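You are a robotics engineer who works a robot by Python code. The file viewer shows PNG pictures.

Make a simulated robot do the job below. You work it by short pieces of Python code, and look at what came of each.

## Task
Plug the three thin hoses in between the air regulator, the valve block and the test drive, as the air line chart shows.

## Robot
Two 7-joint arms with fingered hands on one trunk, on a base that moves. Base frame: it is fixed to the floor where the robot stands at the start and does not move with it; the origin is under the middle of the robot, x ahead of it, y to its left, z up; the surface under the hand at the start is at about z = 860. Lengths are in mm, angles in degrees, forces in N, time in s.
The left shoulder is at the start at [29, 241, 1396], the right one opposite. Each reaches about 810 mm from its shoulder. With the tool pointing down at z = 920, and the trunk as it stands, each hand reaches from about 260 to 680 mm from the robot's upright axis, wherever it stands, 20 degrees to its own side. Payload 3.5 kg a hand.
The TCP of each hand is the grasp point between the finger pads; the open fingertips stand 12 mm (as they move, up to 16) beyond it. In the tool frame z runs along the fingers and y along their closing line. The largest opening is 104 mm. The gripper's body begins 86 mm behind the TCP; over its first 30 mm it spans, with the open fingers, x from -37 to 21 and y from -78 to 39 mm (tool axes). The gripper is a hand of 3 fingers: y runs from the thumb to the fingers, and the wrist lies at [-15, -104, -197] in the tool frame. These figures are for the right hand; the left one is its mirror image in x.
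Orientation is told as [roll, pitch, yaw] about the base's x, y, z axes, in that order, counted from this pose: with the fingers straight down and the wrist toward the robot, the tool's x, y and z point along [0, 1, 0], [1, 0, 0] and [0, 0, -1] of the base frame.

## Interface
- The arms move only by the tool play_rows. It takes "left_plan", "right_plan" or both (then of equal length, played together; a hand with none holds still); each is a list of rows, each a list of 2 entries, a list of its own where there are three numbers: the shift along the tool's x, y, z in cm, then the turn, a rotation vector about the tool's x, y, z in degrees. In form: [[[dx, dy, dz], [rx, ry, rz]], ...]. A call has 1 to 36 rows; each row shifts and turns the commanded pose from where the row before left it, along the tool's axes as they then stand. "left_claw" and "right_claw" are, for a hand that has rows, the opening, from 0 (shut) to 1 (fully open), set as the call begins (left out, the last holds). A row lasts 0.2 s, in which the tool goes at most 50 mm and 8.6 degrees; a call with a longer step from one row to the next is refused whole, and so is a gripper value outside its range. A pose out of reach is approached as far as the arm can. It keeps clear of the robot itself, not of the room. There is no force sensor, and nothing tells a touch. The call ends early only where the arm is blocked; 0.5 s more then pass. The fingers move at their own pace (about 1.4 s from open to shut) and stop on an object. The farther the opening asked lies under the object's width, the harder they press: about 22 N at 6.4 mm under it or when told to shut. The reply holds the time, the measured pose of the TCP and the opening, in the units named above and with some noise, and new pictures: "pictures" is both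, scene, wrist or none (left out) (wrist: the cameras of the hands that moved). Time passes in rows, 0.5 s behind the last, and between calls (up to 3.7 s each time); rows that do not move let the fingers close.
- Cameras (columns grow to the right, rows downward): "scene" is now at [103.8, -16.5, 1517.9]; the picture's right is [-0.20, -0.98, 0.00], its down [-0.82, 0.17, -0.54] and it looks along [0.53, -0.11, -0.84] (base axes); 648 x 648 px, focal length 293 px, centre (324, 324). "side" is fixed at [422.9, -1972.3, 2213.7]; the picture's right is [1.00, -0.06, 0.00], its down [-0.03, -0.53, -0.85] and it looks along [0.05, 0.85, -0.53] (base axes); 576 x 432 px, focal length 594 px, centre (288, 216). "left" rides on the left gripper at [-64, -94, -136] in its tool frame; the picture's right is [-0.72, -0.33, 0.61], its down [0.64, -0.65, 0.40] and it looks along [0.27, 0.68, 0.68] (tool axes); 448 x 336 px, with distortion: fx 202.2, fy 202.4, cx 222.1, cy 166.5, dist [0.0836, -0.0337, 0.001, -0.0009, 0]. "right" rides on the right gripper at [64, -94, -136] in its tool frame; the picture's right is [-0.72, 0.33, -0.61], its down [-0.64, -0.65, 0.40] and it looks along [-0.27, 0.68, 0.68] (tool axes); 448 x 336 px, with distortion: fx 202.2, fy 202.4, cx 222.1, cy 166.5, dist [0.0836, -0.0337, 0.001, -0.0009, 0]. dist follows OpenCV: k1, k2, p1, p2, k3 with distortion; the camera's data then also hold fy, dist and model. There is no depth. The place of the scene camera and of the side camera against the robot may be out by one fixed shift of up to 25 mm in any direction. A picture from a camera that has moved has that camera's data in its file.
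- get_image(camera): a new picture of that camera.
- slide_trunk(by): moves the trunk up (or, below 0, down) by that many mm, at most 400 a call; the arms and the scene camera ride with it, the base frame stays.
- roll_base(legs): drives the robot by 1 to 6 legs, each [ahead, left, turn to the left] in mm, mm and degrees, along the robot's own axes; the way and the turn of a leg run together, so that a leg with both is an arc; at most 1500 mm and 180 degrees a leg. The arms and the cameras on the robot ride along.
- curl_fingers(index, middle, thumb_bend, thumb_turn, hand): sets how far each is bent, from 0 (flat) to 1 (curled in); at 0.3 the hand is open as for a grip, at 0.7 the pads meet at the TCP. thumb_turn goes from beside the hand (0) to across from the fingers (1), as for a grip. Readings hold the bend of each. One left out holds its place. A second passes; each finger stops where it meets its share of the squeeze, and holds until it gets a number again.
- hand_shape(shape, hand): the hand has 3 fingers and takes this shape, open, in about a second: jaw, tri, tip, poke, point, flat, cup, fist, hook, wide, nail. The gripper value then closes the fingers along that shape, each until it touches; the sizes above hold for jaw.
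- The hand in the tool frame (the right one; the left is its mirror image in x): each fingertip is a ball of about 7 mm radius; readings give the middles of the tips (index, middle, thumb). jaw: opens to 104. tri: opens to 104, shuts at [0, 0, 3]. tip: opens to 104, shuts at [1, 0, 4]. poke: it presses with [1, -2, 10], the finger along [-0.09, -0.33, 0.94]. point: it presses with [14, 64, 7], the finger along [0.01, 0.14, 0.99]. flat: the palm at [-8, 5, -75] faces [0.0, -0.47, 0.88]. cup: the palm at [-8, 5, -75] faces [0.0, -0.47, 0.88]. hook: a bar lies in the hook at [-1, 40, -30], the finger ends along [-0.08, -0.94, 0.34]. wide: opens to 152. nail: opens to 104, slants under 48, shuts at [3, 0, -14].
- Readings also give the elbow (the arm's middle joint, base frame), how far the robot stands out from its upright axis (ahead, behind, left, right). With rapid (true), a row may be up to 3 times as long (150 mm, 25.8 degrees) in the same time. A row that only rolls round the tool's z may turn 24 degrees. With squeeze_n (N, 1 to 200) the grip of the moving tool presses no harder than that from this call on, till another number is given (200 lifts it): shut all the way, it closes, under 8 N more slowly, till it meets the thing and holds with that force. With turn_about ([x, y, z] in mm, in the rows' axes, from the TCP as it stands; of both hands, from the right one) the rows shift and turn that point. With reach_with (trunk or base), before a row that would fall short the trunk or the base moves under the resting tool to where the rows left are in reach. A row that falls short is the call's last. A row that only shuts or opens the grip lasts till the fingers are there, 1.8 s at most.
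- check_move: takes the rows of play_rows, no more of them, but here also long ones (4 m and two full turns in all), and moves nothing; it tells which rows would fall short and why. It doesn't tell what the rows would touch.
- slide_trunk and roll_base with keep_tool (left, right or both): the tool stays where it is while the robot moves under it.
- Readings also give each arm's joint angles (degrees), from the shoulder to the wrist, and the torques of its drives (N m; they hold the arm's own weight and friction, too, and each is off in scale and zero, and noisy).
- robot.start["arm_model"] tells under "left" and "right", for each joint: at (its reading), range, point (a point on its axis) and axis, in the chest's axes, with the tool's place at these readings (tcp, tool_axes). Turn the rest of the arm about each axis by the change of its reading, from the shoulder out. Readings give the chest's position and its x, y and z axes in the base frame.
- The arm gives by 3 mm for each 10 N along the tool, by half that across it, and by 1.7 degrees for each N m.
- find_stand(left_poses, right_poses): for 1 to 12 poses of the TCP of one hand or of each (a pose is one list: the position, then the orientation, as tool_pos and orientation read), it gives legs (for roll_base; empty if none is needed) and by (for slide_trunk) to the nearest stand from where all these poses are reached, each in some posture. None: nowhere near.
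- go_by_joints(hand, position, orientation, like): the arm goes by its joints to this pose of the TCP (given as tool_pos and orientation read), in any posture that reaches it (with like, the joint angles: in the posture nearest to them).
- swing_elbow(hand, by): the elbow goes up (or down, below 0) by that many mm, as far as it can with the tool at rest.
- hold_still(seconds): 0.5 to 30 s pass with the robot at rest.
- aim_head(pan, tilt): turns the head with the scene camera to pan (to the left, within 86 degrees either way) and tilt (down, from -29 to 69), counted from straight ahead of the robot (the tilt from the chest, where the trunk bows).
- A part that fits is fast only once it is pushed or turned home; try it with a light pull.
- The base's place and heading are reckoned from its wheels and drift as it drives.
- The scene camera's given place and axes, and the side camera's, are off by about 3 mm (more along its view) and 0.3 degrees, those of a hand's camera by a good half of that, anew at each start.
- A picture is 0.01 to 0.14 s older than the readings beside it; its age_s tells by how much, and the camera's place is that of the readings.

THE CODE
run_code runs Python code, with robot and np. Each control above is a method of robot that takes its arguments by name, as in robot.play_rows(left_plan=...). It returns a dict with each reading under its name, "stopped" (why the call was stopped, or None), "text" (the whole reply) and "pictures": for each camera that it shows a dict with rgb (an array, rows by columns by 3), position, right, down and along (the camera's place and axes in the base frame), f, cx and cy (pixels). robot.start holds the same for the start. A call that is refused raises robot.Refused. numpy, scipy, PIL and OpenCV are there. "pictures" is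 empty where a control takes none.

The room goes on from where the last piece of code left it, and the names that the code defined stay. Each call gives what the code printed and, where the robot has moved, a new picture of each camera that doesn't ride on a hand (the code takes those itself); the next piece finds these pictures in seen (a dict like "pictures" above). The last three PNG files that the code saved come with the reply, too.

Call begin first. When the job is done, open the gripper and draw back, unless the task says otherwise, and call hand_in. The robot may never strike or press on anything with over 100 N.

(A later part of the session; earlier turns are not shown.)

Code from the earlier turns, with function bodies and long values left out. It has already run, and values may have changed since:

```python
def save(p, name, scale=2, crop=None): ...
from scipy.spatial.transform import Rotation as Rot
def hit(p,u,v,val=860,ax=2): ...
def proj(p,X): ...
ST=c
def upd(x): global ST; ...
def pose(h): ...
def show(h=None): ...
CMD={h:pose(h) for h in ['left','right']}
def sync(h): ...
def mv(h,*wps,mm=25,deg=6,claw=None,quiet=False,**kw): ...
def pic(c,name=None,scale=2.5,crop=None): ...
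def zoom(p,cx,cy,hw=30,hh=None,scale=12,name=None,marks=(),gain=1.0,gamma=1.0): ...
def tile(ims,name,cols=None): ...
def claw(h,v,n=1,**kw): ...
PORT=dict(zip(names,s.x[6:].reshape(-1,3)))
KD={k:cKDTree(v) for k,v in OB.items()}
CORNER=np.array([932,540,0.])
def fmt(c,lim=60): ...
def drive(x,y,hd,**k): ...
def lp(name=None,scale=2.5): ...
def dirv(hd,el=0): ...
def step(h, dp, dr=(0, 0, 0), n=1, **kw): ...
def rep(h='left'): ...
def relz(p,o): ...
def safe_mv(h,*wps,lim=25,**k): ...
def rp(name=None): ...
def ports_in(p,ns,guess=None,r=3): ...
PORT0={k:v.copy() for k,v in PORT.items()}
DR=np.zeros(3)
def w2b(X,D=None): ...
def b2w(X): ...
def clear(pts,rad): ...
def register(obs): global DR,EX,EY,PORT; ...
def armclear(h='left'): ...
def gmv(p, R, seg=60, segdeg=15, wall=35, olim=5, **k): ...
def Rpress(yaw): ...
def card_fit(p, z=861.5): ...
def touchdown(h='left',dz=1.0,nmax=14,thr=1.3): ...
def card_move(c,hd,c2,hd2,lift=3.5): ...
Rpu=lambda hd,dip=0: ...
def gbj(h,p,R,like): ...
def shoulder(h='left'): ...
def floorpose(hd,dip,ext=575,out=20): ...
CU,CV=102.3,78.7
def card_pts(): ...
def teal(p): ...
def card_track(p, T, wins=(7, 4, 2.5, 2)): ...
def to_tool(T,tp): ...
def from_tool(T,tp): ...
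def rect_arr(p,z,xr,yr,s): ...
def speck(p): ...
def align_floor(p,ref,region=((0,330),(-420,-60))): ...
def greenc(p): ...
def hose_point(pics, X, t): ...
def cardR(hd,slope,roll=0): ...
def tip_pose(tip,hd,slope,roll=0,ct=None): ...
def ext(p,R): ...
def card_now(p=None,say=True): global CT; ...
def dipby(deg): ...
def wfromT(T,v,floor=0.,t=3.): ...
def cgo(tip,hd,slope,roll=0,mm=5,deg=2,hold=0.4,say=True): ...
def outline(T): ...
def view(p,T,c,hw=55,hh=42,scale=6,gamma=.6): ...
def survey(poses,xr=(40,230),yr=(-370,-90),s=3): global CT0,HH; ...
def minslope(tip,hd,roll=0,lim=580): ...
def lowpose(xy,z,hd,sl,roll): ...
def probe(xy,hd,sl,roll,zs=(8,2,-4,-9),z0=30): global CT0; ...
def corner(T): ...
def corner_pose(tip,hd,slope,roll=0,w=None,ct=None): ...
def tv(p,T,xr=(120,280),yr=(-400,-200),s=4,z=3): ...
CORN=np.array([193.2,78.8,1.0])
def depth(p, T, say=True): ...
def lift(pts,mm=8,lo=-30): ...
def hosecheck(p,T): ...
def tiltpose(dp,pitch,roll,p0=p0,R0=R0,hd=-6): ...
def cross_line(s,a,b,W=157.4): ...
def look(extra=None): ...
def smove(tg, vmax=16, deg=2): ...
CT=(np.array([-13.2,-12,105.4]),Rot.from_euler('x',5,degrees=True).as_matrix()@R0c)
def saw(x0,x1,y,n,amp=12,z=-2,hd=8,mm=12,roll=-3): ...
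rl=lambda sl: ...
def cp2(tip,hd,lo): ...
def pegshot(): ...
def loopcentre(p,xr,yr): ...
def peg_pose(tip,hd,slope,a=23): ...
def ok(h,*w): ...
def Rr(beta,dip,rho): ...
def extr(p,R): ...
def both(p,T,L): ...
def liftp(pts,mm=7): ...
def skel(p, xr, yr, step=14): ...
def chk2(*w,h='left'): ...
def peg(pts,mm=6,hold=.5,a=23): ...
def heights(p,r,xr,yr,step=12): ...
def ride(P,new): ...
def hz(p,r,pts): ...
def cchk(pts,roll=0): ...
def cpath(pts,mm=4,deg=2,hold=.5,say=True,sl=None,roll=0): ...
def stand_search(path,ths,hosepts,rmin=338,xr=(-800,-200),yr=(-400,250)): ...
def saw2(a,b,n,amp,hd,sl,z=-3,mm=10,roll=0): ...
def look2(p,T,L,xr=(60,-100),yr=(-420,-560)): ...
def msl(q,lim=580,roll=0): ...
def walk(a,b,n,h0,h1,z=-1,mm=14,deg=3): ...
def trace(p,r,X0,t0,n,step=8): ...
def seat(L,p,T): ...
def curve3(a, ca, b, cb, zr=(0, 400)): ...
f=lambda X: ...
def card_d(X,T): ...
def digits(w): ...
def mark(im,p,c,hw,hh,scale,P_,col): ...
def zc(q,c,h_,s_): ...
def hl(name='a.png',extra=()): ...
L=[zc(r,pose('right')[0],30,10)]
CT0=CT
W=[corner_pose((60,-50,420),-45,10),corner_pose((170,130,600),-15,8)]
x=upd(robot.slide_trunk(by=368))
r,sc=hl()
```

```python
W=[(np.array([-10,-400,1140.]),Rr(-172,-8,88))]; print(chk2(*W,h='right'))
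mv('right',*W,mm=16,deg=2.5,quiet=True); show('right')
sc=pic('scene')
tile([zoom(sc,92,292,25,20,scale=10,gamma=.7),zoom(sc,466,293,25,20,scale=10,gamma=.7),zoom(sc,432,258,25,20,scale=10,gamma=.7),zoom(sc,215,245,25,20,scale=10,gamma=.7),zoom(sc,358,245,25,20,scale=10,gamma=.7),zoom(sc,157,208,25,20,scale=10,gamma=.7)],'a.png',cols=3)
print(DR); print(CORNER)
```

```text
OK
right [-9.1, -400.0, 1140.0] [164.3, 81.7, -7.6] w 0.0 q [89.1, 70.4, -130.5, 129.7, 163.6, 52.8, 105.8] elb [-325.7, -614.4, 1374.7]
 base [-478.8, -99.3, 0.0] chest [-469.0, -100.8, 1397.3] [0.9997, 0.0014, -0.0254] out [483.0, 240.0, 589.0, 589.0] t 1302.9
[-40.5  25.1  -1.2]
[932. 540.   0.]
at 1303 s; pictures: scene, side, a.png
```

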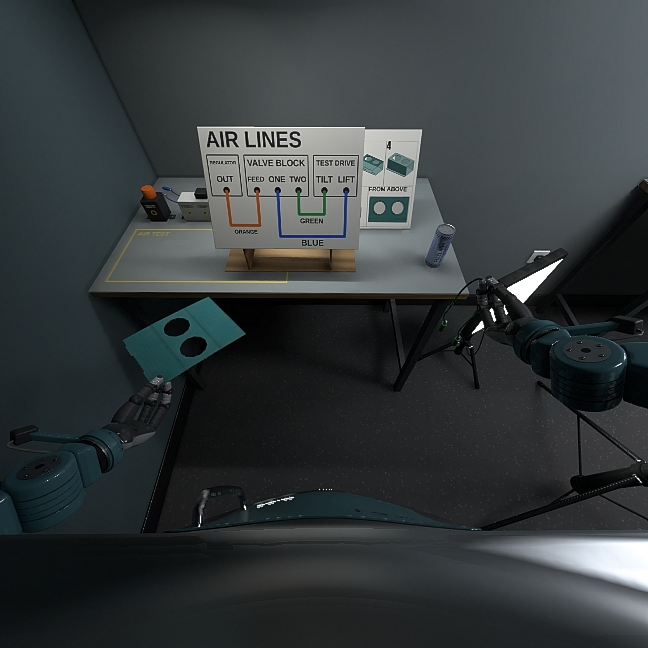

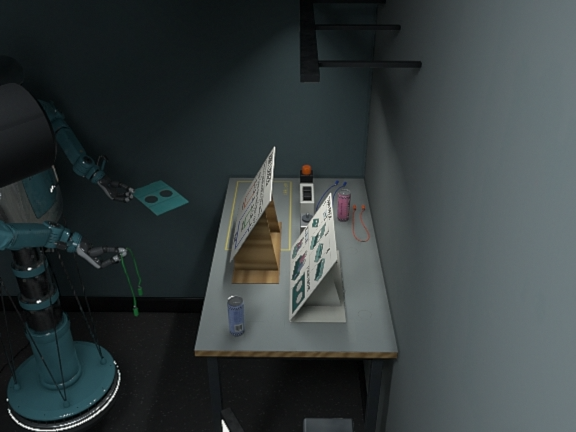

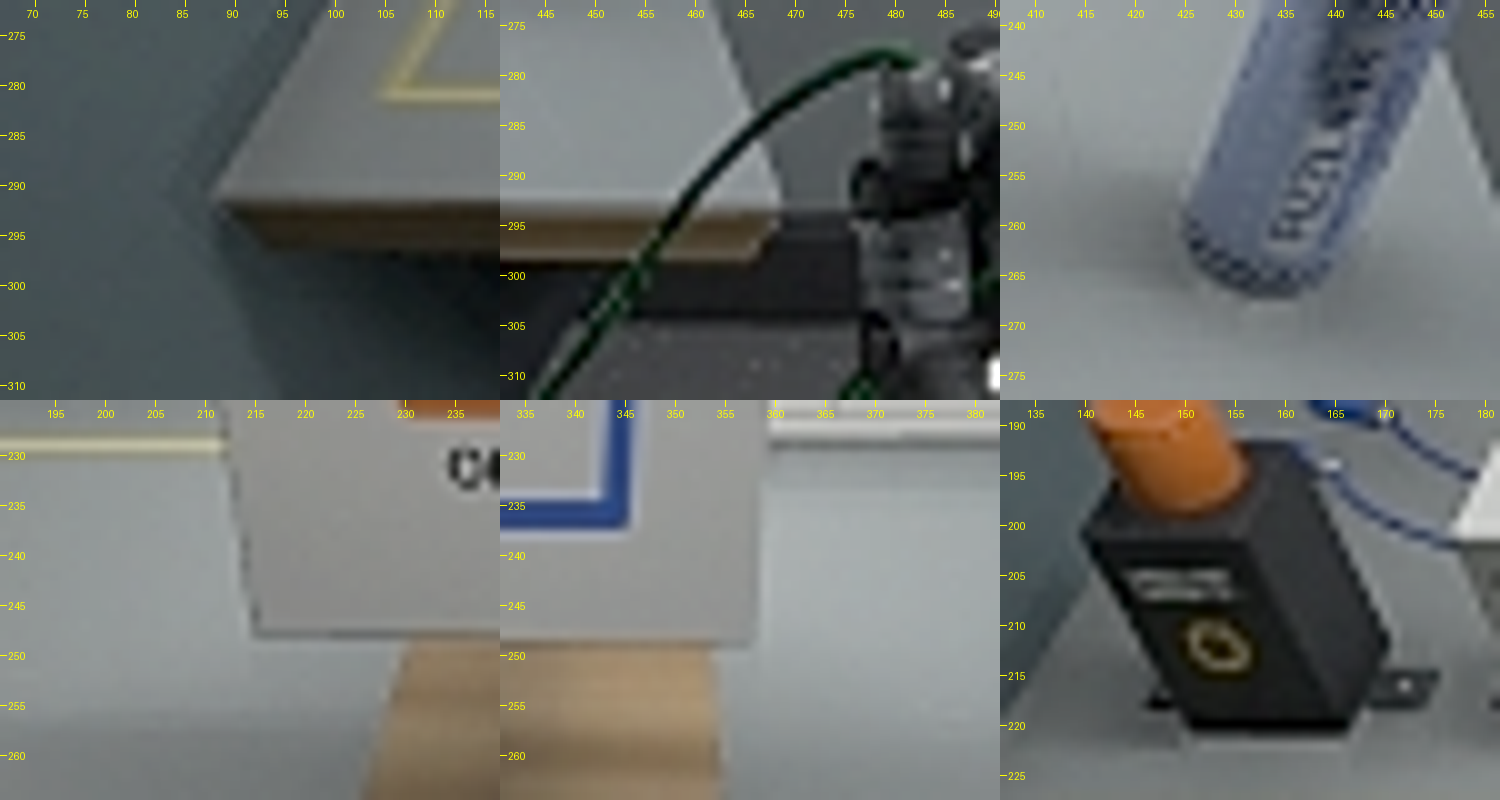

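```python
print('table FL',hit(sc,88,291.5,860),'FR',hit(sc,468.8,293,860),'can',hit(sc,432,262,860),'chart',hit(sc,214.7,248,945),hit(sc,357.7,249,945),'OUT',hit(sc,153.3,212,898.5))
register([(sc,PORT0['OUT'],np.array([153.3,212])),(sc,np.array([337,177,945.]),np.array([214.7,248])),(sc,np.array([309,-250,945.]),np.array([357.7,249])),(sc,np.array([337,-511,860.]),np.array([432,262]))])
sd=pic('side'); print(proj(sd,pose('right')[0]),proj(sd,pose('right')[0]+[40,0,-250])); zoom(sd,130,285,40,45,scale=8,gamma=.6).save('a.png')
```

```text
table FL [209.7 604.  860. ] FR [ 203.8 -530.7  860. ] can [ 335.6 -449.1  860. ] chart [303.6 219.9 945. ] [ 299.2 -198.8  945. ] OUT [547.8 503.6 898.5]
drift [-37.1   62.62   2.96] res [-2.47 -3.   -2.1  -0.09  1.05  0.26  3.4  -0.85]
[124.  245.2] [146.7 305.4]
at 1307 s; pictures: a.png
```

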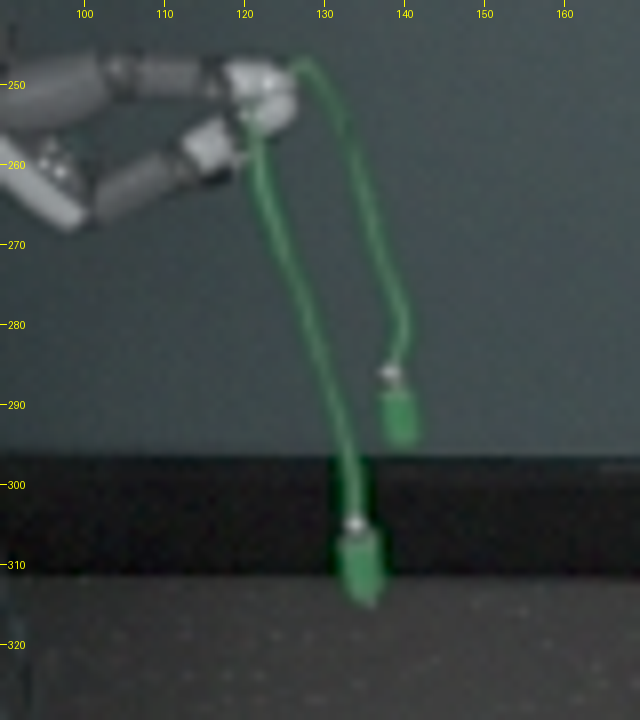

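```python
def card_pose(G,uh,z,slope=0,ct=None):
    # tool pose that puts the held corner at G with the long axis along uh
    ct=ct or CT0; Rc=Rot.from_euler('z',uh,degrees=True).as_matrix()@Rot.from_euler('y',slope,degrees=True).as_matrix()
    R=Rc@ct[1].T; return np.array([G[0],G[1],z])-R@(ct[0]+ct[1]@[-CU,-CV,0]),R
W=[(np.array([135,-450,1195.]),Rr(-175,-8,88))]; print(chk2(*W,h='right'))
mv('right',*W,mm=14,deg=2.5,quiet=True); show('right')
p,T=card_now(); CT0=CT
g=card_pose((-35,300),-36,985,2); print(g[0],ext(*g),chk2(g))
mv('left',g,mm=14,deg=3,quiet=True); show('left'); print(fmt(armclear(),200)); p,T=card_now()
save(p,'b.png',scale=2); r,sc=hl()
```

```text
4 : row 1, 2, 3, 4 (row 1: joint 3, 5 at its end (1 is at the shoulder); short by 11.0 mm and 1.0 degrees; another posture of
RESYNC clock: 1311.7
left_tool_pos: [-137.8, 216.1, 1002.0]
left_orientation: [35.3, 87.1, -157.2]
left_gripper_width: 0.0
left_shape: jaw
left_bend: [0.69, 0.7, 0.7, 1.0]
left_fingertips: [[-7.4, 4.1, 4.4], [11.9, 5.5, 3.9], [-2.8, -6.7, 1.2]]
left_joint angles: [-27.2, 65.9, -28.7, 122.6, -28.0, -30.4, -97.0]
left_joint torques: [1.65, 6.75, 2.88, 4.15, -0.45, 0.09, -0.06]
left_elbow: [-490.5, 412.1, 1273.4]
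right_tool_pos: [18.8, -409.9, 1151.0]
right_orientation: [168.6, 81.2, -3.7]
right_gripper_width: 0.0
right_shape: jaw
right_bend: [0.71, 0.72, 0.7, 1.0]
right_fingertips: [[6.6, 0.8, 3.8], [-
right [18.8, -409.9, 1151.0] [168.6, 81.2, -3.7] w 0.0 q [101.7, 63.7, -143.9, 124.0, 162.8, 50.4, 116.3] elb [-298.3, -602.1, 1407.9]
 base [-478.8, -99.3, 0.0] chest [-468.8, -100.2, 1403.4] [0.9997, 0.0015, -0.0231] out [511.0, 240.0, 586.0, 579.0] t 1311.7
t 1311.7 near [  3.1  -6.6 -15. ] far [-26.2  -2.3 241.4] TIP [103.4 189.4 993.6] slope 4.1 ny 0.03 105 0.24 ext 330
[-19.9 302.  978.2] 425.96449253895895 OK
left [-17.0, 302.4, 978.3] [-55.6, 87.9, 119.3] w 0.0 q [1.0, 61.5, -39.5, 98.4, -10.1, -23.0, -107.1] elb [-429.6, 399.4, 1236.4]
 base [-478.8, -99.3, 0.0] chest [-468.9, -100.3, 1399.2] [0.9997, 0.0015, -0.0247] out [512.0, 240.0, 570.0, 580.0] t 1315.4
{'lwall': 110}
t 1315.4 near [  3.2  -7.2 -15.5] far [-24.2  -3.4 241.2] TIP [225.4 305.  977.4] slope 4.2 ny -0.06 105 0.26 ext 424
1315.4 [[6.6, 0.8, 3.8], [-8.8, 0.1, 4.3], [0.1, -5.6, 2.7]]
at 1316 s; pictures: scene, side, b.png, a.png
```

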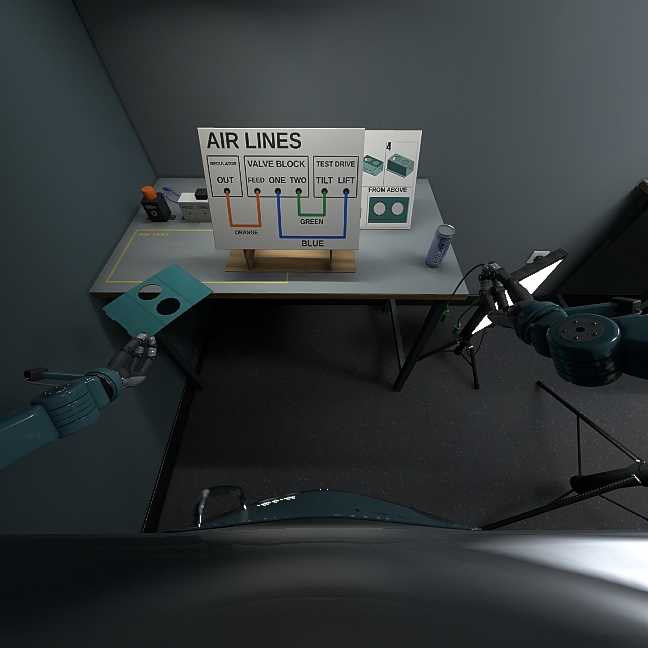

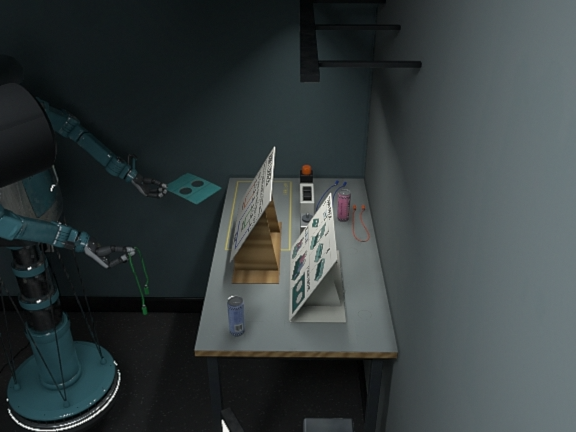

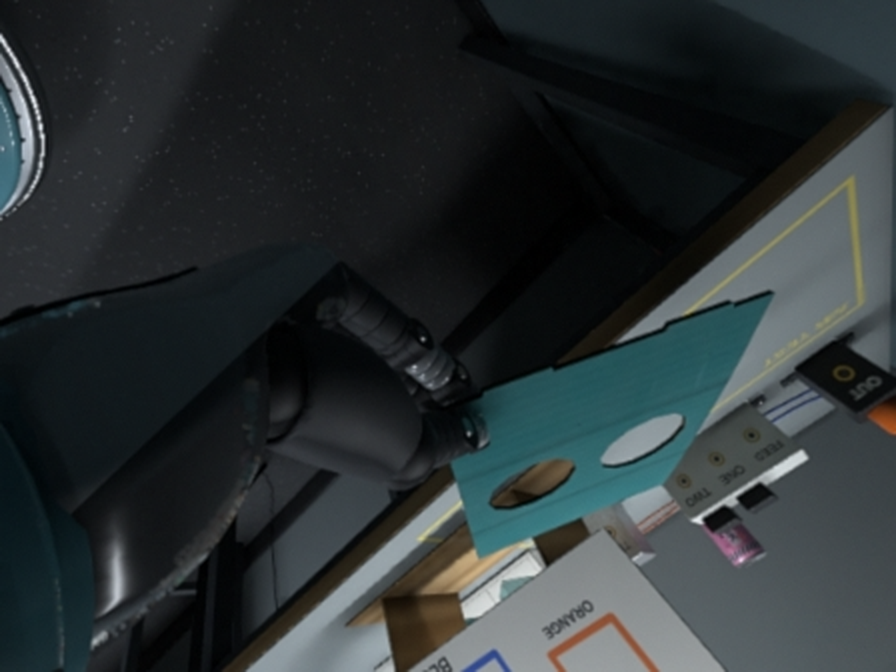

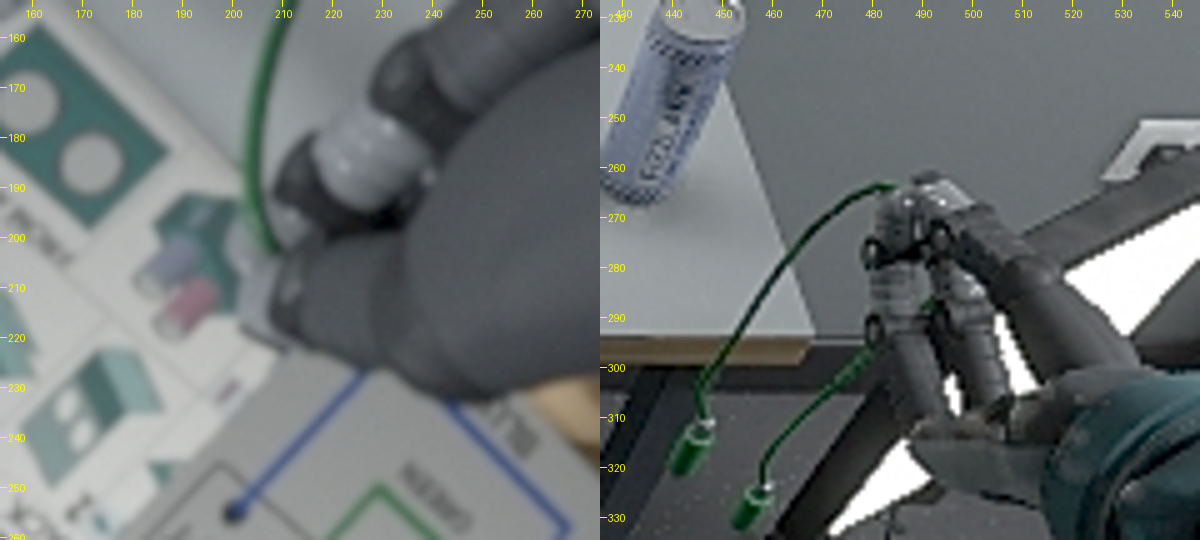

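```python
def portpix(p,name,uv=None,w=5):
    uv=np.array(proj(p,PORT[name]) if uv is None else uv,float); A=p['rgb'].astype(float); Y=(A[...,0]+A[...,1])/2-A[...,2]
    for it in range(3):
        x0,y0=int(round(uv[0])),int(round(uv[1])); yy,xx=np.mgrid[y0-w:y0+w+1,x0-w:x0+w+1]; V=Y[yy,xx]; V=np.clip(V-np.percentile(V,35)-.3*(V.max()-np.percentile(V,35)),0,None)
        uv=np.array([(V*xx).sum(),(V*yy).sum()])/V.sum()
    return uv
ob=[(p,PORT0[n],portpix(p,n,np.array(uv)/2,w)) for n,uv,w in (('FEED',(751,436),5),('ONE',(716,458),5),('TWO',(683,481),5),('OUT',(843,373),7))]
print([o[2] for o in ob]); register(ob)
for rho in (75,60,45):
    for dip in (-5,5,15):
        print(rho,dip,chk2((np.array([30,-415,1150.]),Rr(-172,dip,rho)),(np.array([135,-450,1195.]),Rr(-175,dip,rho)),h='right')[:90])
```

```text
[array([375.3, 216.9]), array([357.8, 229.2]), array([341.7, 240.2]), array([421.2, 186.1])]
drift [-44.62  52.41   3.02] res [-0.2   0.38 -0.07  0.22 -0.43  0.66  1.03 -0.3 ]
75 -5 5 : row 1, 2, 3, 4, 5 (row 1: joint 3, 5 at its end (1 is at the shoulder); short by 5.0 m
75 5 6 : row 1, 2, 3, 4, 5, 6 (row 1: joint 3, 5 at its end (1 is at the shoulder); short by 4.
75 15 7 : row 1, 2, 3, 4, 5, 6, 7 (row 1: joint 3, 5 at its end (1 is at the shoulder); short by
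60 -5 7 : row 1, 2, 3, 4, 5, 6, 7 (row 1: joint 3, 5 at its end (1 is at the shoulder); short by
60 5 7 : row 1, 2, 3, 4, 5, 6, 7 (row 1: joint 3, 5 at its end (1 is at the shoulder); short by
60 15 8 : row 1, 2, 3, 4, 5, 6, 7, 8 (row 1: joint 3, 5 at its end (1 is at the shoulder); short
45 -5 9 : row 1, 2, 3, 4, 5, 6, 7, 8, 9 (row 1: joint 3, 5 at its end (1 is at the shoulder); sh
45 5 9 : row 1, 2, 3, 4, 5, 6, 7, 8, 9 (row 1: joint 3, 5 at its end (1 is at the shoulder); sh
45 15 10 : row 1, 2, 3, 4, 5, 6, 7, 8, 9, 10 (row 1: joint 3, 5 at its end (1 is at the shoulder
at 1320 s; pictures: scene, side
```

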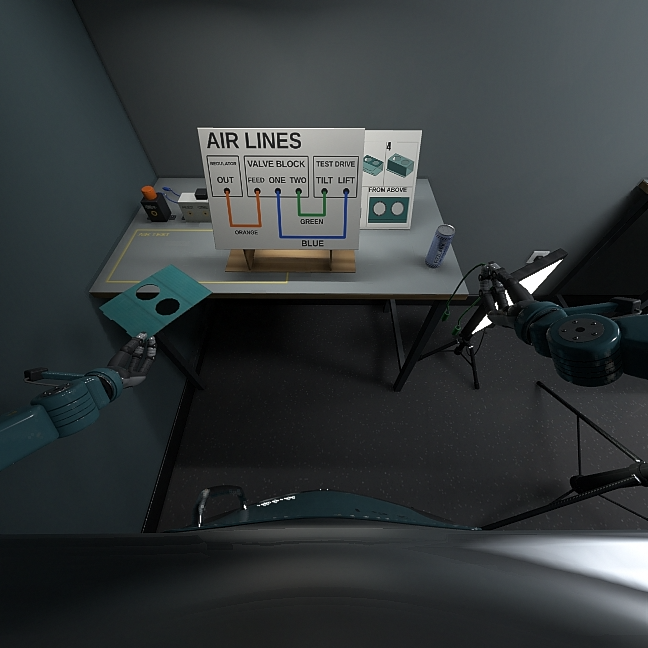

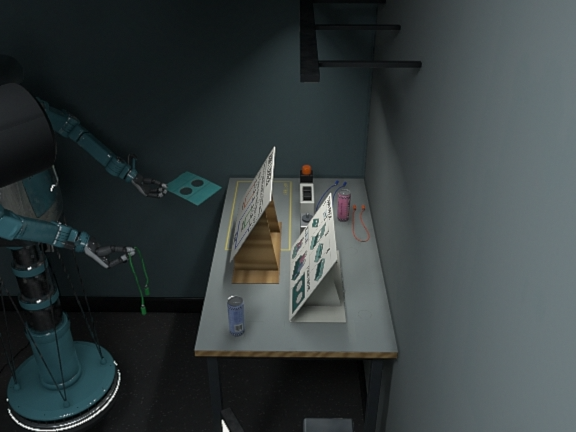

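```python
x=upd(robot.swing_elbow(hand='right',by=-200)); sync('right'); show('right'); print(x['text'][-300:] if x['stopped'] else '')
for rho,dip,be in ((88,-5,-172),(70,0,-172),(50,5,-172),(88,0,-160)):
    print(rho,dip,chk2((np.array([135,-450,1195.]),Rr(be,dip,rho)),h='right')[:110])
print([j['range'] for j in robot.start['arm_model']['right']['joints']] if 'joints' in robot.start['arm_model']['right'] else robot.start['arm_model']['right'])
```

```text
right [19.0, -410.0, 1151.2] [168.5, 81.2, -3.8] w 0.0 q [103.7, 63.7, -145.2, 124.8, 163.4, 50.5, 116.3] elb [-300.2, -601.9, 1407.8]
 base [-478.8, -99.3, 0.0] chest [-468.9, -100.3, 1399.2] [0.9997, 0.0015, -0.0247] out [512.0, 240.0, 570.0, 580.0] t 1322.8

88 -5 3 : row 1, 2, 3 (row 1: joint 3, 5 at its end (1 is at the shoulder); short by 34.0 mm and 1.0 degrees; anothe
70 0 3 : row 1, 2, 3 (row 1: joint 3, 5 at its end (1 is at the shoulder); short by 40.0 mm and 6.0 degrees; anothe
50 5 6 : row 1, 2, 3, 4, 5, 6 (row 1: joint 3, 5 at its end (1 is at the shoulder); short by 20.0 mm and 6.0 degree
88 0 3 : row 1, 2, 3 (row 1: joint 3, 5 at its end (1 is at the shoulder); short by 34.0 mm and 4.0 degrees; anothe
{'at': [35.88, 6.49, -25.9, 120.15, 5.16, -114.83, 28.45], 'range': [[-66.0, 170.0], [-23.0, 147.0], [-147.0, 147.0], [2.0, 144.0], [-164.0, 164.0], [-115.0, 115.0], [-172.0, 172.0]], 'point': [[19.8, -173.5, 0.0], [19.8, -240.5, 0.0], [72.5, -250.8, -72.8], [217.3, -262.2, -228.8], [275.0, -220.2, -168.2], [343.6, -138.4, -11.9], [377.9, -138.4, -54.9]], 'axis': [[0.0, -1.0, 0.0], [-0.8101, 0.0, -0.5863], [0.5825, -0.1131, -0.8049], [0.2942, -0.8938, 0.3385], [0.3627, 0.4321, 0.8257], [0.3726, -0.8793, 0.2965], [0.6229, 0.0001, -0.7823]], 'slides': [False, False, False, False, False, False, False], 'tcp':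 [453.3, -123.3, -206.2], 'tool_axes': [[0.0001, 1.0, 0.0002], [0.9996, -0.0001, 0.0267], [0.0267, 0.0002, -0.9996]]}
at 1323 s; pictures: scene, side
```

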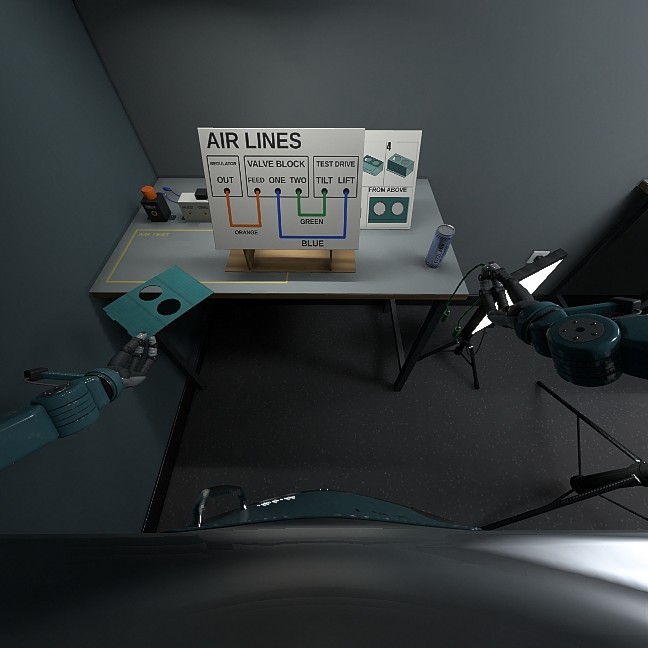

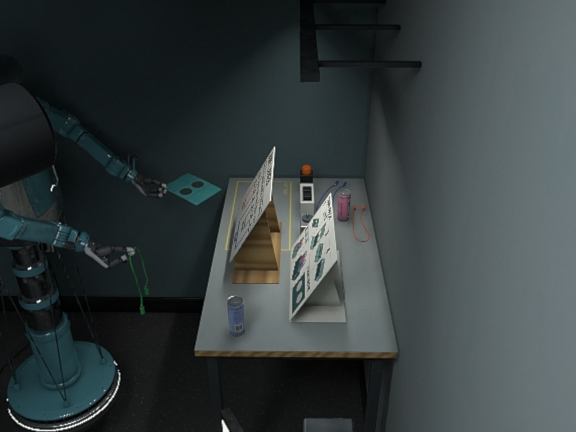

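```python
for be,dip,rho in ((-150,0,88),(-135,0,88),(-120,0,88),(-135,15,88),(-135,0,60)):
    print(be,dip,rho,chk2((np.array([10,-400,1150.]),Rr(be,dip,rho)),(np.array([60,-430,1195.]),Rr(be,dip,rho)),h='right')[:110])
```

```text
-150 0 88 5 : row 2, 3, 4, 5 (row 2: joint 3, 5 at its end (1 is at the shoulder); short by 4.0 mm and 7.0 degrees; anot
-135 0 88 OK
-120 0 88 OK
-135 15 88 8 : row 1, 2, 3, 4, 5, 6, 7, 8 (row 1: joint 3, 5 at its end (1 is at the shoulder); short by 2.0 mm and 4.0 d
-135 0 60 8 : row 8 (row 8: joint 3, 5 at its end (1 is at the shoulder); short by 13.0 mm and 1.0 degrees; another post
at 1324 s; pictures: scene, side
```

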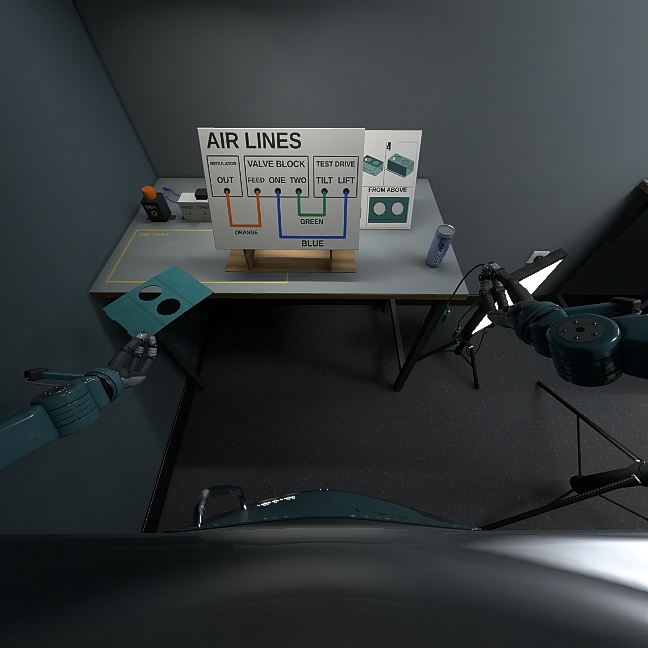

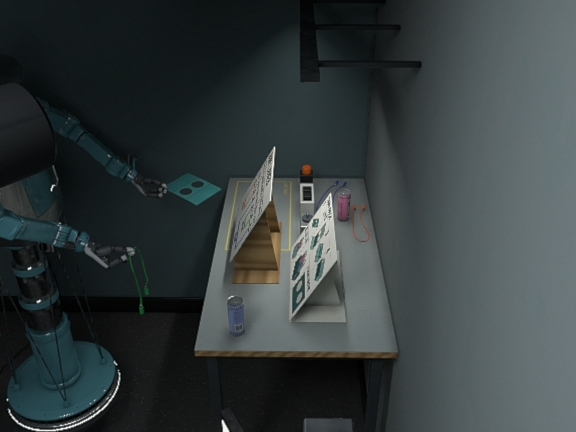

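```python
def cmv(h,*W,**k):
    c=chk2(*W,h=h); assert c=='OK',c
    return mv(h,*W,quiet=True,**k)
cmv('right',(np.array([10,-400,1150.]),Rr(-128,0,88)),(np.array([60,-430,1200.]),Rr(-125,-3,88)),mm=14,deg=3); show('right')
cmv('left',card_pose((-50,365),-38,975,2),mm=14,deg=3); show('left'); print(fmt(armclear(),200))
assert ST['left_elbow'][1]<455
drive(-470,0,0); print(fmt(armclear(),200)); p,T=card_now(); print('far right',T[0]+T[1]@(CORN*[1,-1,1]),'tip',corner(T))
r,sc=hl()
```

```text
right [61.1, -430.5, 1199.1] [140.4, 86.6, 15.5] w 0.0 q [93.5, 72.8, -111.1, 87.2, 149.9, -37.9, 100.6] elb [-333.8, -621.8, 1382.2]
 base [-478.8, -99.3, 0.0] chest [-467.7, -99.7, 1390.0] [0.9996, 0.0015, -0.0271] out [558.0, 240.0, 573.0, 583.0] t 1329.0
left [-35.7, 366.8, 968.3] [-60.2, 88.1, 112.9] w 0.0 q [-7.8, 65.9, -30.3, 91.4, -13.6, -8.8, -103.0] elb [-445.3, 411.0, 1251.5]
 base [-478.8, -99.3, 0.0] chest [-467.8, -99.5, 1390.1] [0.9996, 0.0015, -0.0271] out [558.0, 240.0, 577.0, 583.0] t 1330.5
{'lwall': 83}
left [-26.9, 470.0, 969.6] [-61.4, 88.1, 111.9] w 0.0 q [-7.7, 65.9, -30.3, 91.5, -13.6, -8.9, -103.0] elb [-439.0, 510.1, 1250.3]
right [68.9, -327.7, 1196.3] [140.8, 86.6, 15.8] w 0.0 q [93.4, 72.9, -111.1, 87.2, 149.9, -38.0, 100.5] elb [-326.4, -520.4, 1382.6]
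 base [-470.4, 1.1, -0.0] chest [-459.0, 1.4, 1390.8] [0.9996, 0.0019, -0.0271] out [558.0, 240.0, 577.0, 584.0] t 1332.3
{'lwall': -18}
t 1332.3 near [  3.2  -9.2 -13.5] far [-23.3  14.2 242.2] TIP [216.2 465.4 952.3] slope 7.9 ny -0.09 108 0.27 ext 447
far right [188.8 286.  939.6] tip [286.9 409.4 940.9]
1332.3 [[6.6, 0.8, 3.8], [-8.8, 0.1, 4.3], [0.1, -5.6, 2.7]]
at 1333 s; pictures: scene, side, a.png
```

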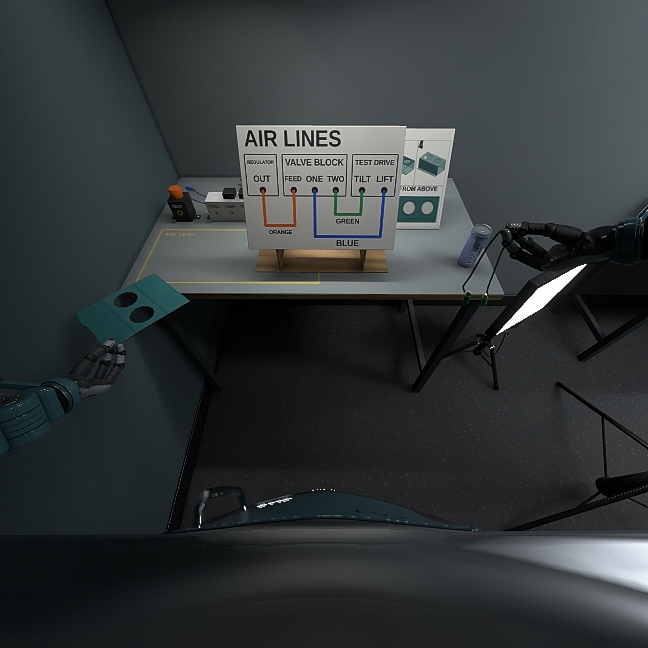

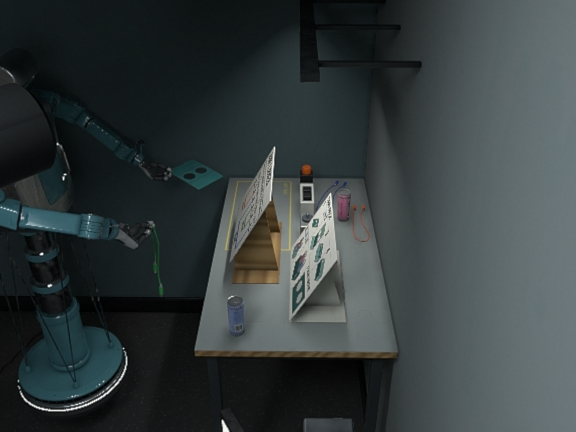

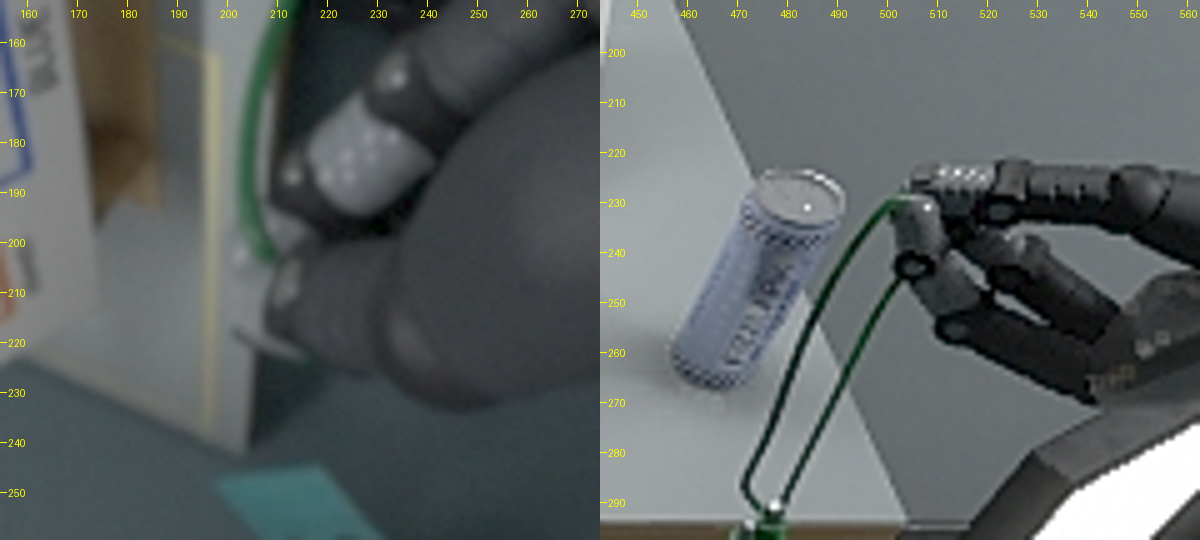

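```python
EX0,EY0=dirv(-4.05),dirv(85.95)
def clear0(pts,rad):
    out={k:float((t.query(pts)[0]-rad).min()) for k,t in KD.items()}
    a=(pts-CORNER)@EX0; b=(pts-CORNER)@EY0
    out['lwall']=float((-b-rad).min()); out['bwall']=float((-a-rad).min())
    d=np.sqrt(np.clip(-660-a,0,None)**2+np.clip(-1170-b,0,None)**2+np.clip(np.abs(pts[:,2]-845)-15,0,None)**2)
    out['table']=float((d-rad).min()); return out
print(fmt(armclear(),200))
drive(-240,-5,0); upd(robot.hold_still(seconds=1.)); print(fmt(armclear(),200),fmt(armclear('right'),200)); p,T=card_now(); print('far right',T[0]+T[1]@(CORN*[1,-1,1]),'tip',corner(T))
save(p,'b.png',scale=2); r,sc=hl()
```

```text
{'lwall': 52}
left [204.4, 465.3, 969.0] [-59.9, 88.2, 113.5] w 0.0 q [-7.7, 65.9, -30.3, 91.5, -13.6, -8.9, -103.0] elb [-209.4, 507.6, 1252.0]
right [302.4, -332.3, 1197.8] [140.7, 86.6, 15.8] w 0.0 q [93.4, 72.9, -111.1, 87.2, 149.9, -38.0, 100.5] elb [-91.4, -524.5, 1384.2]
 base [-239.3, -5.2, 0.1] chest [-227.8, -3.3, 1391.2] [0.9996, 0.0053, -0.0278] out [558.0, 240.0, 577.0, 583.0] t 1338.8
{'lwall': 52} {}
t 1340.1 near [  1.6 -10.1 -14.3] far [-24.4   6.3 242. ] TIP [447.4 462.  959.7] slope 7.6 ny -0.11 107 0.26 ext 448
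far right [419.9 283.  943.1] tip [518.2 406.  949.2]
1340.1 [[6.6, 0.8, 3.8], [-8.8, 0.1, 4.3], [0.1, -5.6, 2.7]]
at 1341 s; pictures: scene, side, b.png, a.png
```

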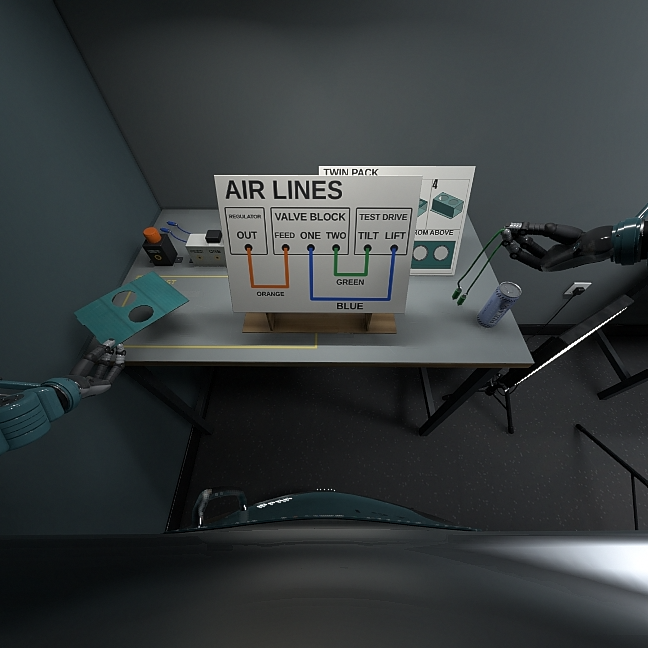

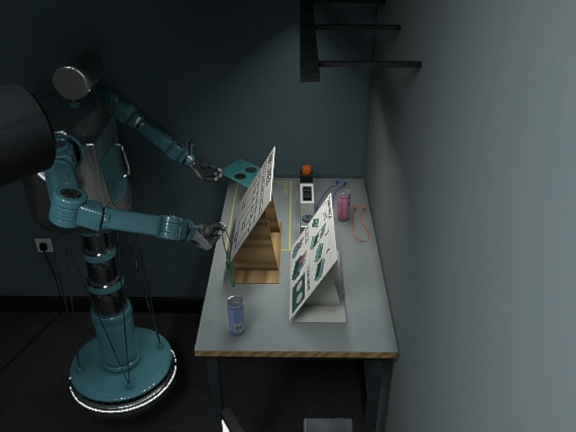

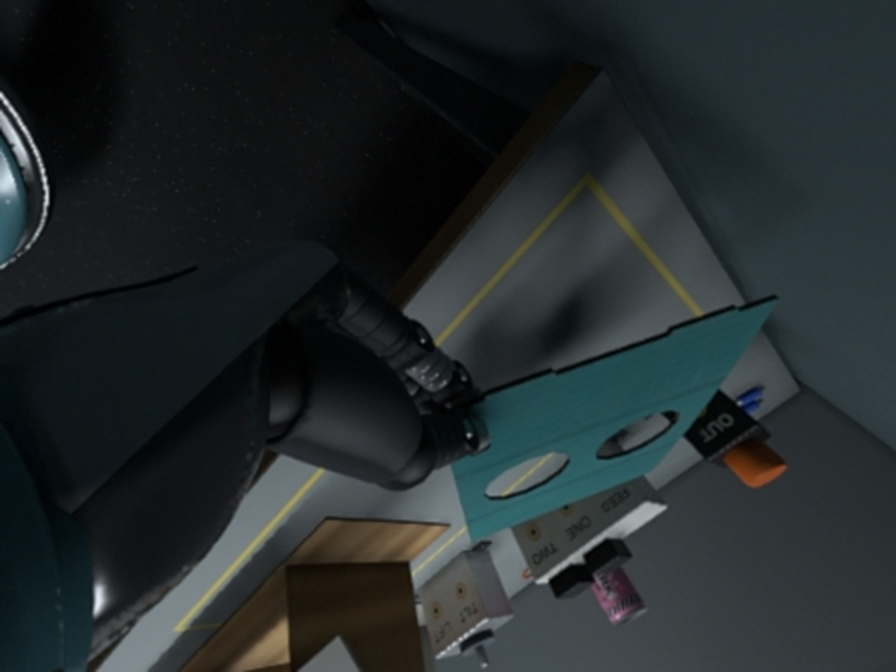

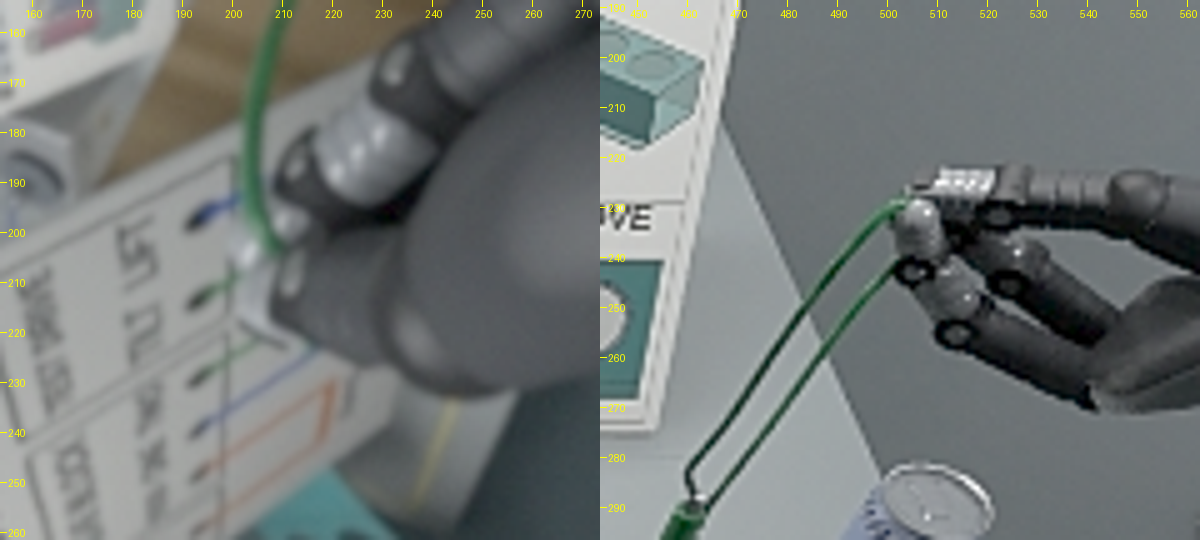

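```python
cmv('right',(np.array([365,-325,1170.]),Rr(-125,-3,88)),mm=10,deg=3); show('right')
ob=[(p,PORT0[n],portpix(p,n,np.array(uv)/2,w)) for n,uv,w in (('TWO',(534,531),5),('TILT',(462,590),5),('LIFT',(436,609),5))]
print([o[2] for o in ob]); register(ob)
zoom(p,250,95,70,70,scale=6,gamma=.6).save('a.png')
print('edge',hit(p,202.5,153,860),hit(p,299.5,34.5,860),hit(p,138,227,860),'model',w2b([268,400,860]),w2b([278,541,860]))
```

```text
right [364.2, -322.7, 1169.9] [148.0, 86.4, 22.9] w 0.0 q [77.9, 59.7, -94.4, 67.4, 148.7, -43.4, 98.0] elb [-34.4, -488.2, 1349.5]
 base [-238.9, -5.1, 0.1] chest [-227.9, -3.2, 1391.4] [0.9996, 0.0053, -0.0266] out [620.0, 240.0, 577.0, 555.0] t 1346.6
[array([266.3, 265.8]), array([230.3, 295.6]), array([218. , 304.9])]
drift [-35.55  58.93   3.22] res [ 0.03 -0.32 -0.02 -0.28  0.1   0.8 ]
edge [224.2 452.2 860. ] [224.2 620.6 860. ] [220.3 291.1 860. ] model [224.5 440.  860. ] [226.6 581.4 860. ]
at 1347 s; pictures: scene, side, a.png
```

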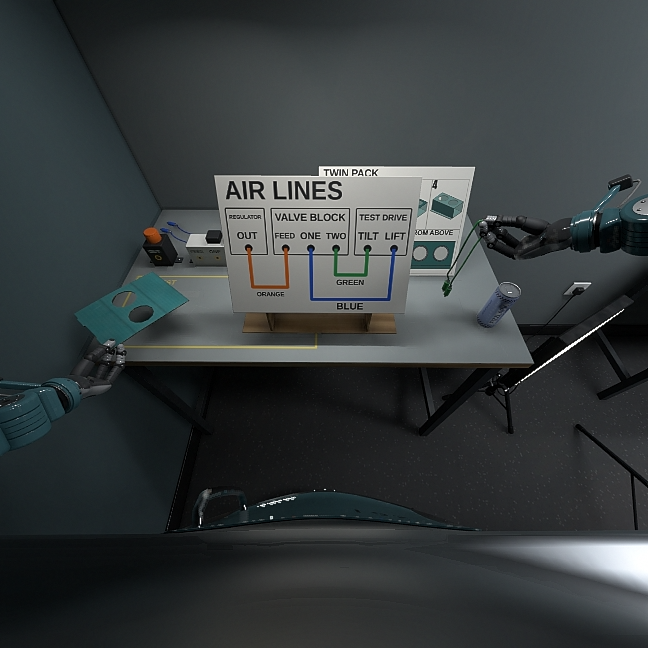

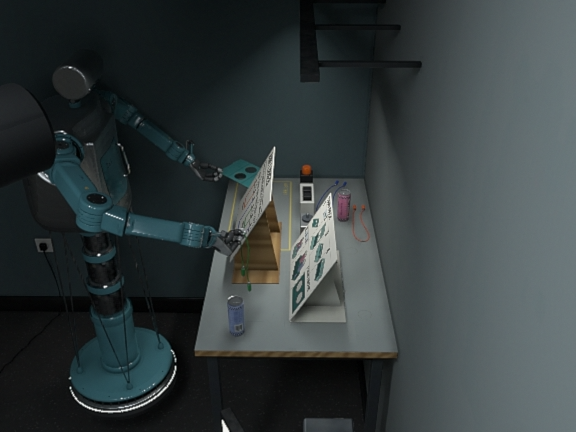

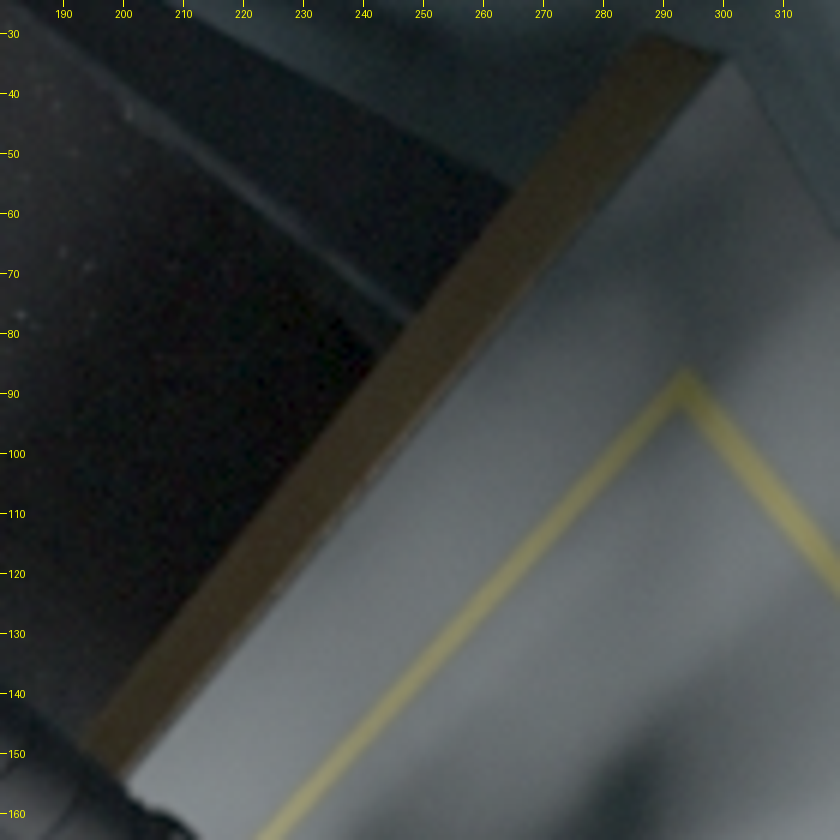

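```python
p,T=card_now(); CT0=(CT[0],CT[1])
g=card_pose((178,472),-43,905,1); print(g[0],g[1])
gmv(*g,mm=12,deg=3); p,T=card_now()
g=card_pose((178,472),-43,870,1); g[0][2]=863.
gmv(*g,mm=6,deg=3); upd(robot.hold_still(seconds=.5)); p,T=card_now()
print('centre',T[0],'world',b2w(T[0]),'u heading',np.degrees(np.arctan2(T[1][1,0],T[1][0,0])),'near',T[0]+T[1]@[-CU,-CV,0]); print(ST['left_joint torques'])
save(p,'b.png',scale=2)
```

```text
t 1346.6 near [  1.7 -10.1 -14.2] far [-26.6   6.4 241.8] TIP [447.4 464.1 959.9] slope 7.3 ny -0.10 105 0.26 ext 448
[192.7 470.2 895.6] [[-0.2  0.   1. ]
 [-1.  -0.1 -0.2]
 [ 0.1 -1.   0.1]]
 elbow lowered 56 -> [-220.4, 498.6, 1236.3]
at [190.0, 469.6, 894.9] [135.3, 85.7, -56.2] q [-0.4, 54.5, -38.1, 66.0, 16.1, 16.2, -138.6] elb [-194.1, 471.1, 1197.6] arm {} hand path {'table': 40}
t 1355.6 near [  2.7  -8.6 -15. ] far [-27.    7.5 240.9] TIP [431.5 447.9 898.9] slope 1.1 ny -0.01 108 0.25 ext 519
at [191.0, 471.7, 863.3] [135.1, 85.7, -56.5] q [5.1, 48.7, -42.4, 53.4, 12.8, 22.5, -137.2] elb [-177.1, 451.6, 1176.8] arm {} hand path {}
t 1357.7 near [  4.7  -8.5 -13.7] far [-25.8   8.1 242.1] TIP [433.5 448.3 866.8] slope 1.3 ny -0.02 108 0.26 ext 546
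centre [304.9 459.3 869.1] world [349.4 414.8 869.1] u heading -42.505731807606246 near [176.4 470.4 871.4]
[4.28, 9.76, 2.74, 1.46, 0.24, 0.62, -0.08]
at 1358 s; pictures: scene, side, b.png
```

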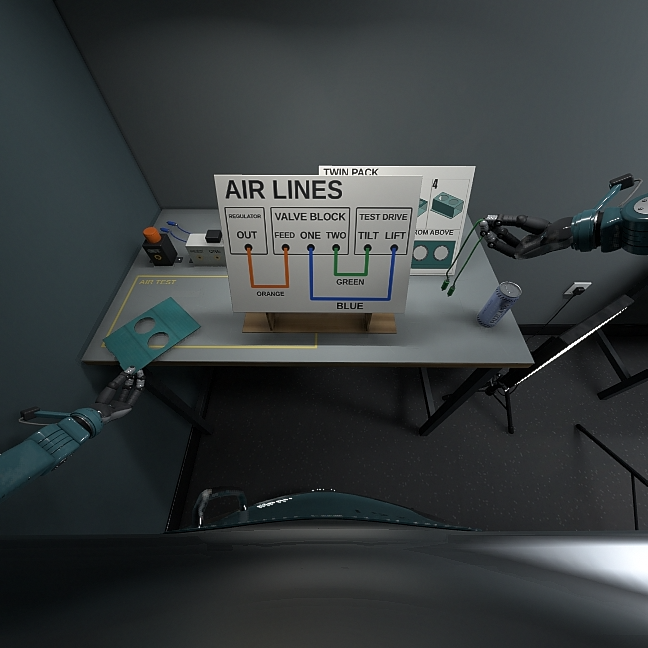

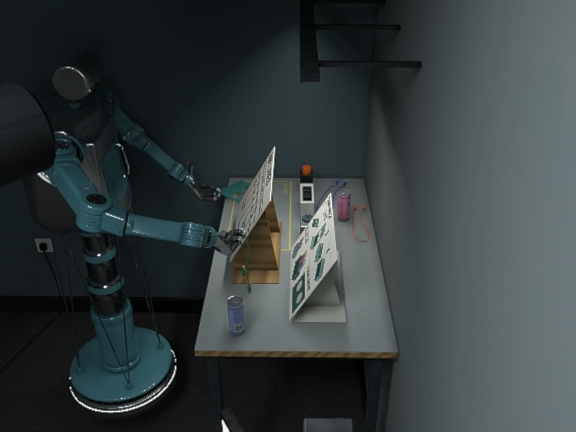

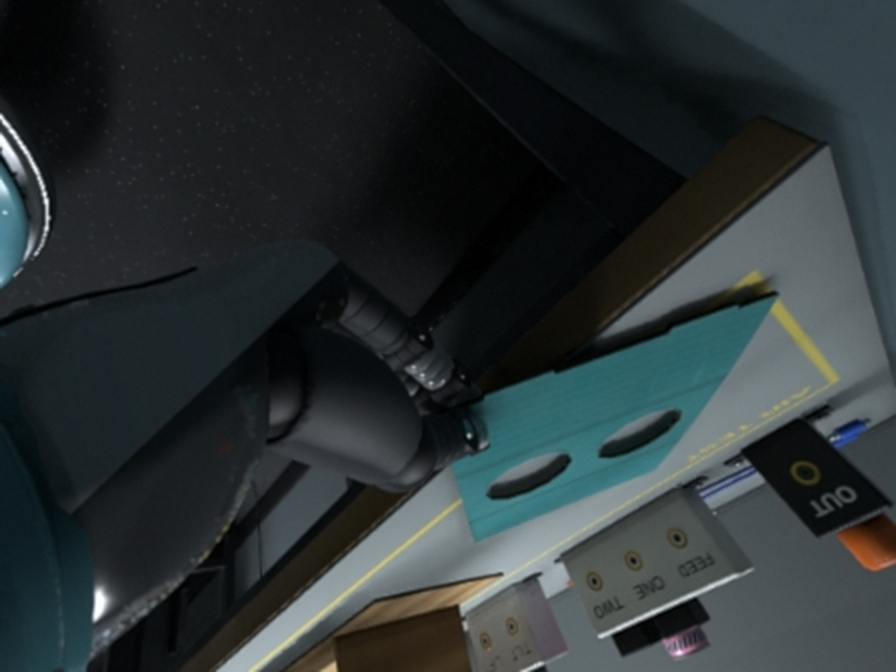

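```python
step('left',[0,0,-5.5]); p,T=card_now(); print(T[0],T[0]+T[1]@[-CU,-CV,0])
claw('left',0.35,n=3,squeeze_n=25); p=lp(); T,n_,r_=card_track(p,T,(9,7,4,2.5,2)); print(T[0],n_,r_)
p0,R0=CMD['left']; mv('left',(p0+[-45,0,0],R0),mm=8,quiet=True); gmv(p0+[-50,-30,130],R0,mm=20)
p=lp(); T,n_,r_=card_track(p,T,(9,7,4,2.5,2)); print('card',T[0],np.degrees(np.arctan2(T[1][1,0],T[1][0,0])),np.degrees(np.arccos(T[1][2,2])),n_,r_); TW=(b2w(T[0]),np.degrees(np.arctan2(T[1][1,0],T[1][0,0]))-DR[2]); print(TW)
save(p,'b.png',scale=2)
```

```text
t 1358.5 near [  4.2  -7.5 -14.1] far [-24.5   4.3 242.1] TIP [434.1 448.3 866.8] slope 0.8 ny -0.01 108 0.28 ext 549
[305.6 459.7 866.6] [177.  471.1 866.4]
[305.6 460.2 864.3] 98 0.2557217417291304
at [141.8, 440.9, 987.8] [134.7, 85.8, -56.8] q [-35.9, 60.9, -3.5, 100.8, 19.8, 0.5, -143.8] elb [-277.2, 499.0, 1254.2] arm {} hand path {}
card [304.9 459.8 863.5] -42.20927436859713 0.3036008578803225 111 0.22026681232013567
(array([349.4, 415.2, 863.5]), np.float64(-45.43326809726842))
at 1366 s; pictures: scene, side, b.png
```

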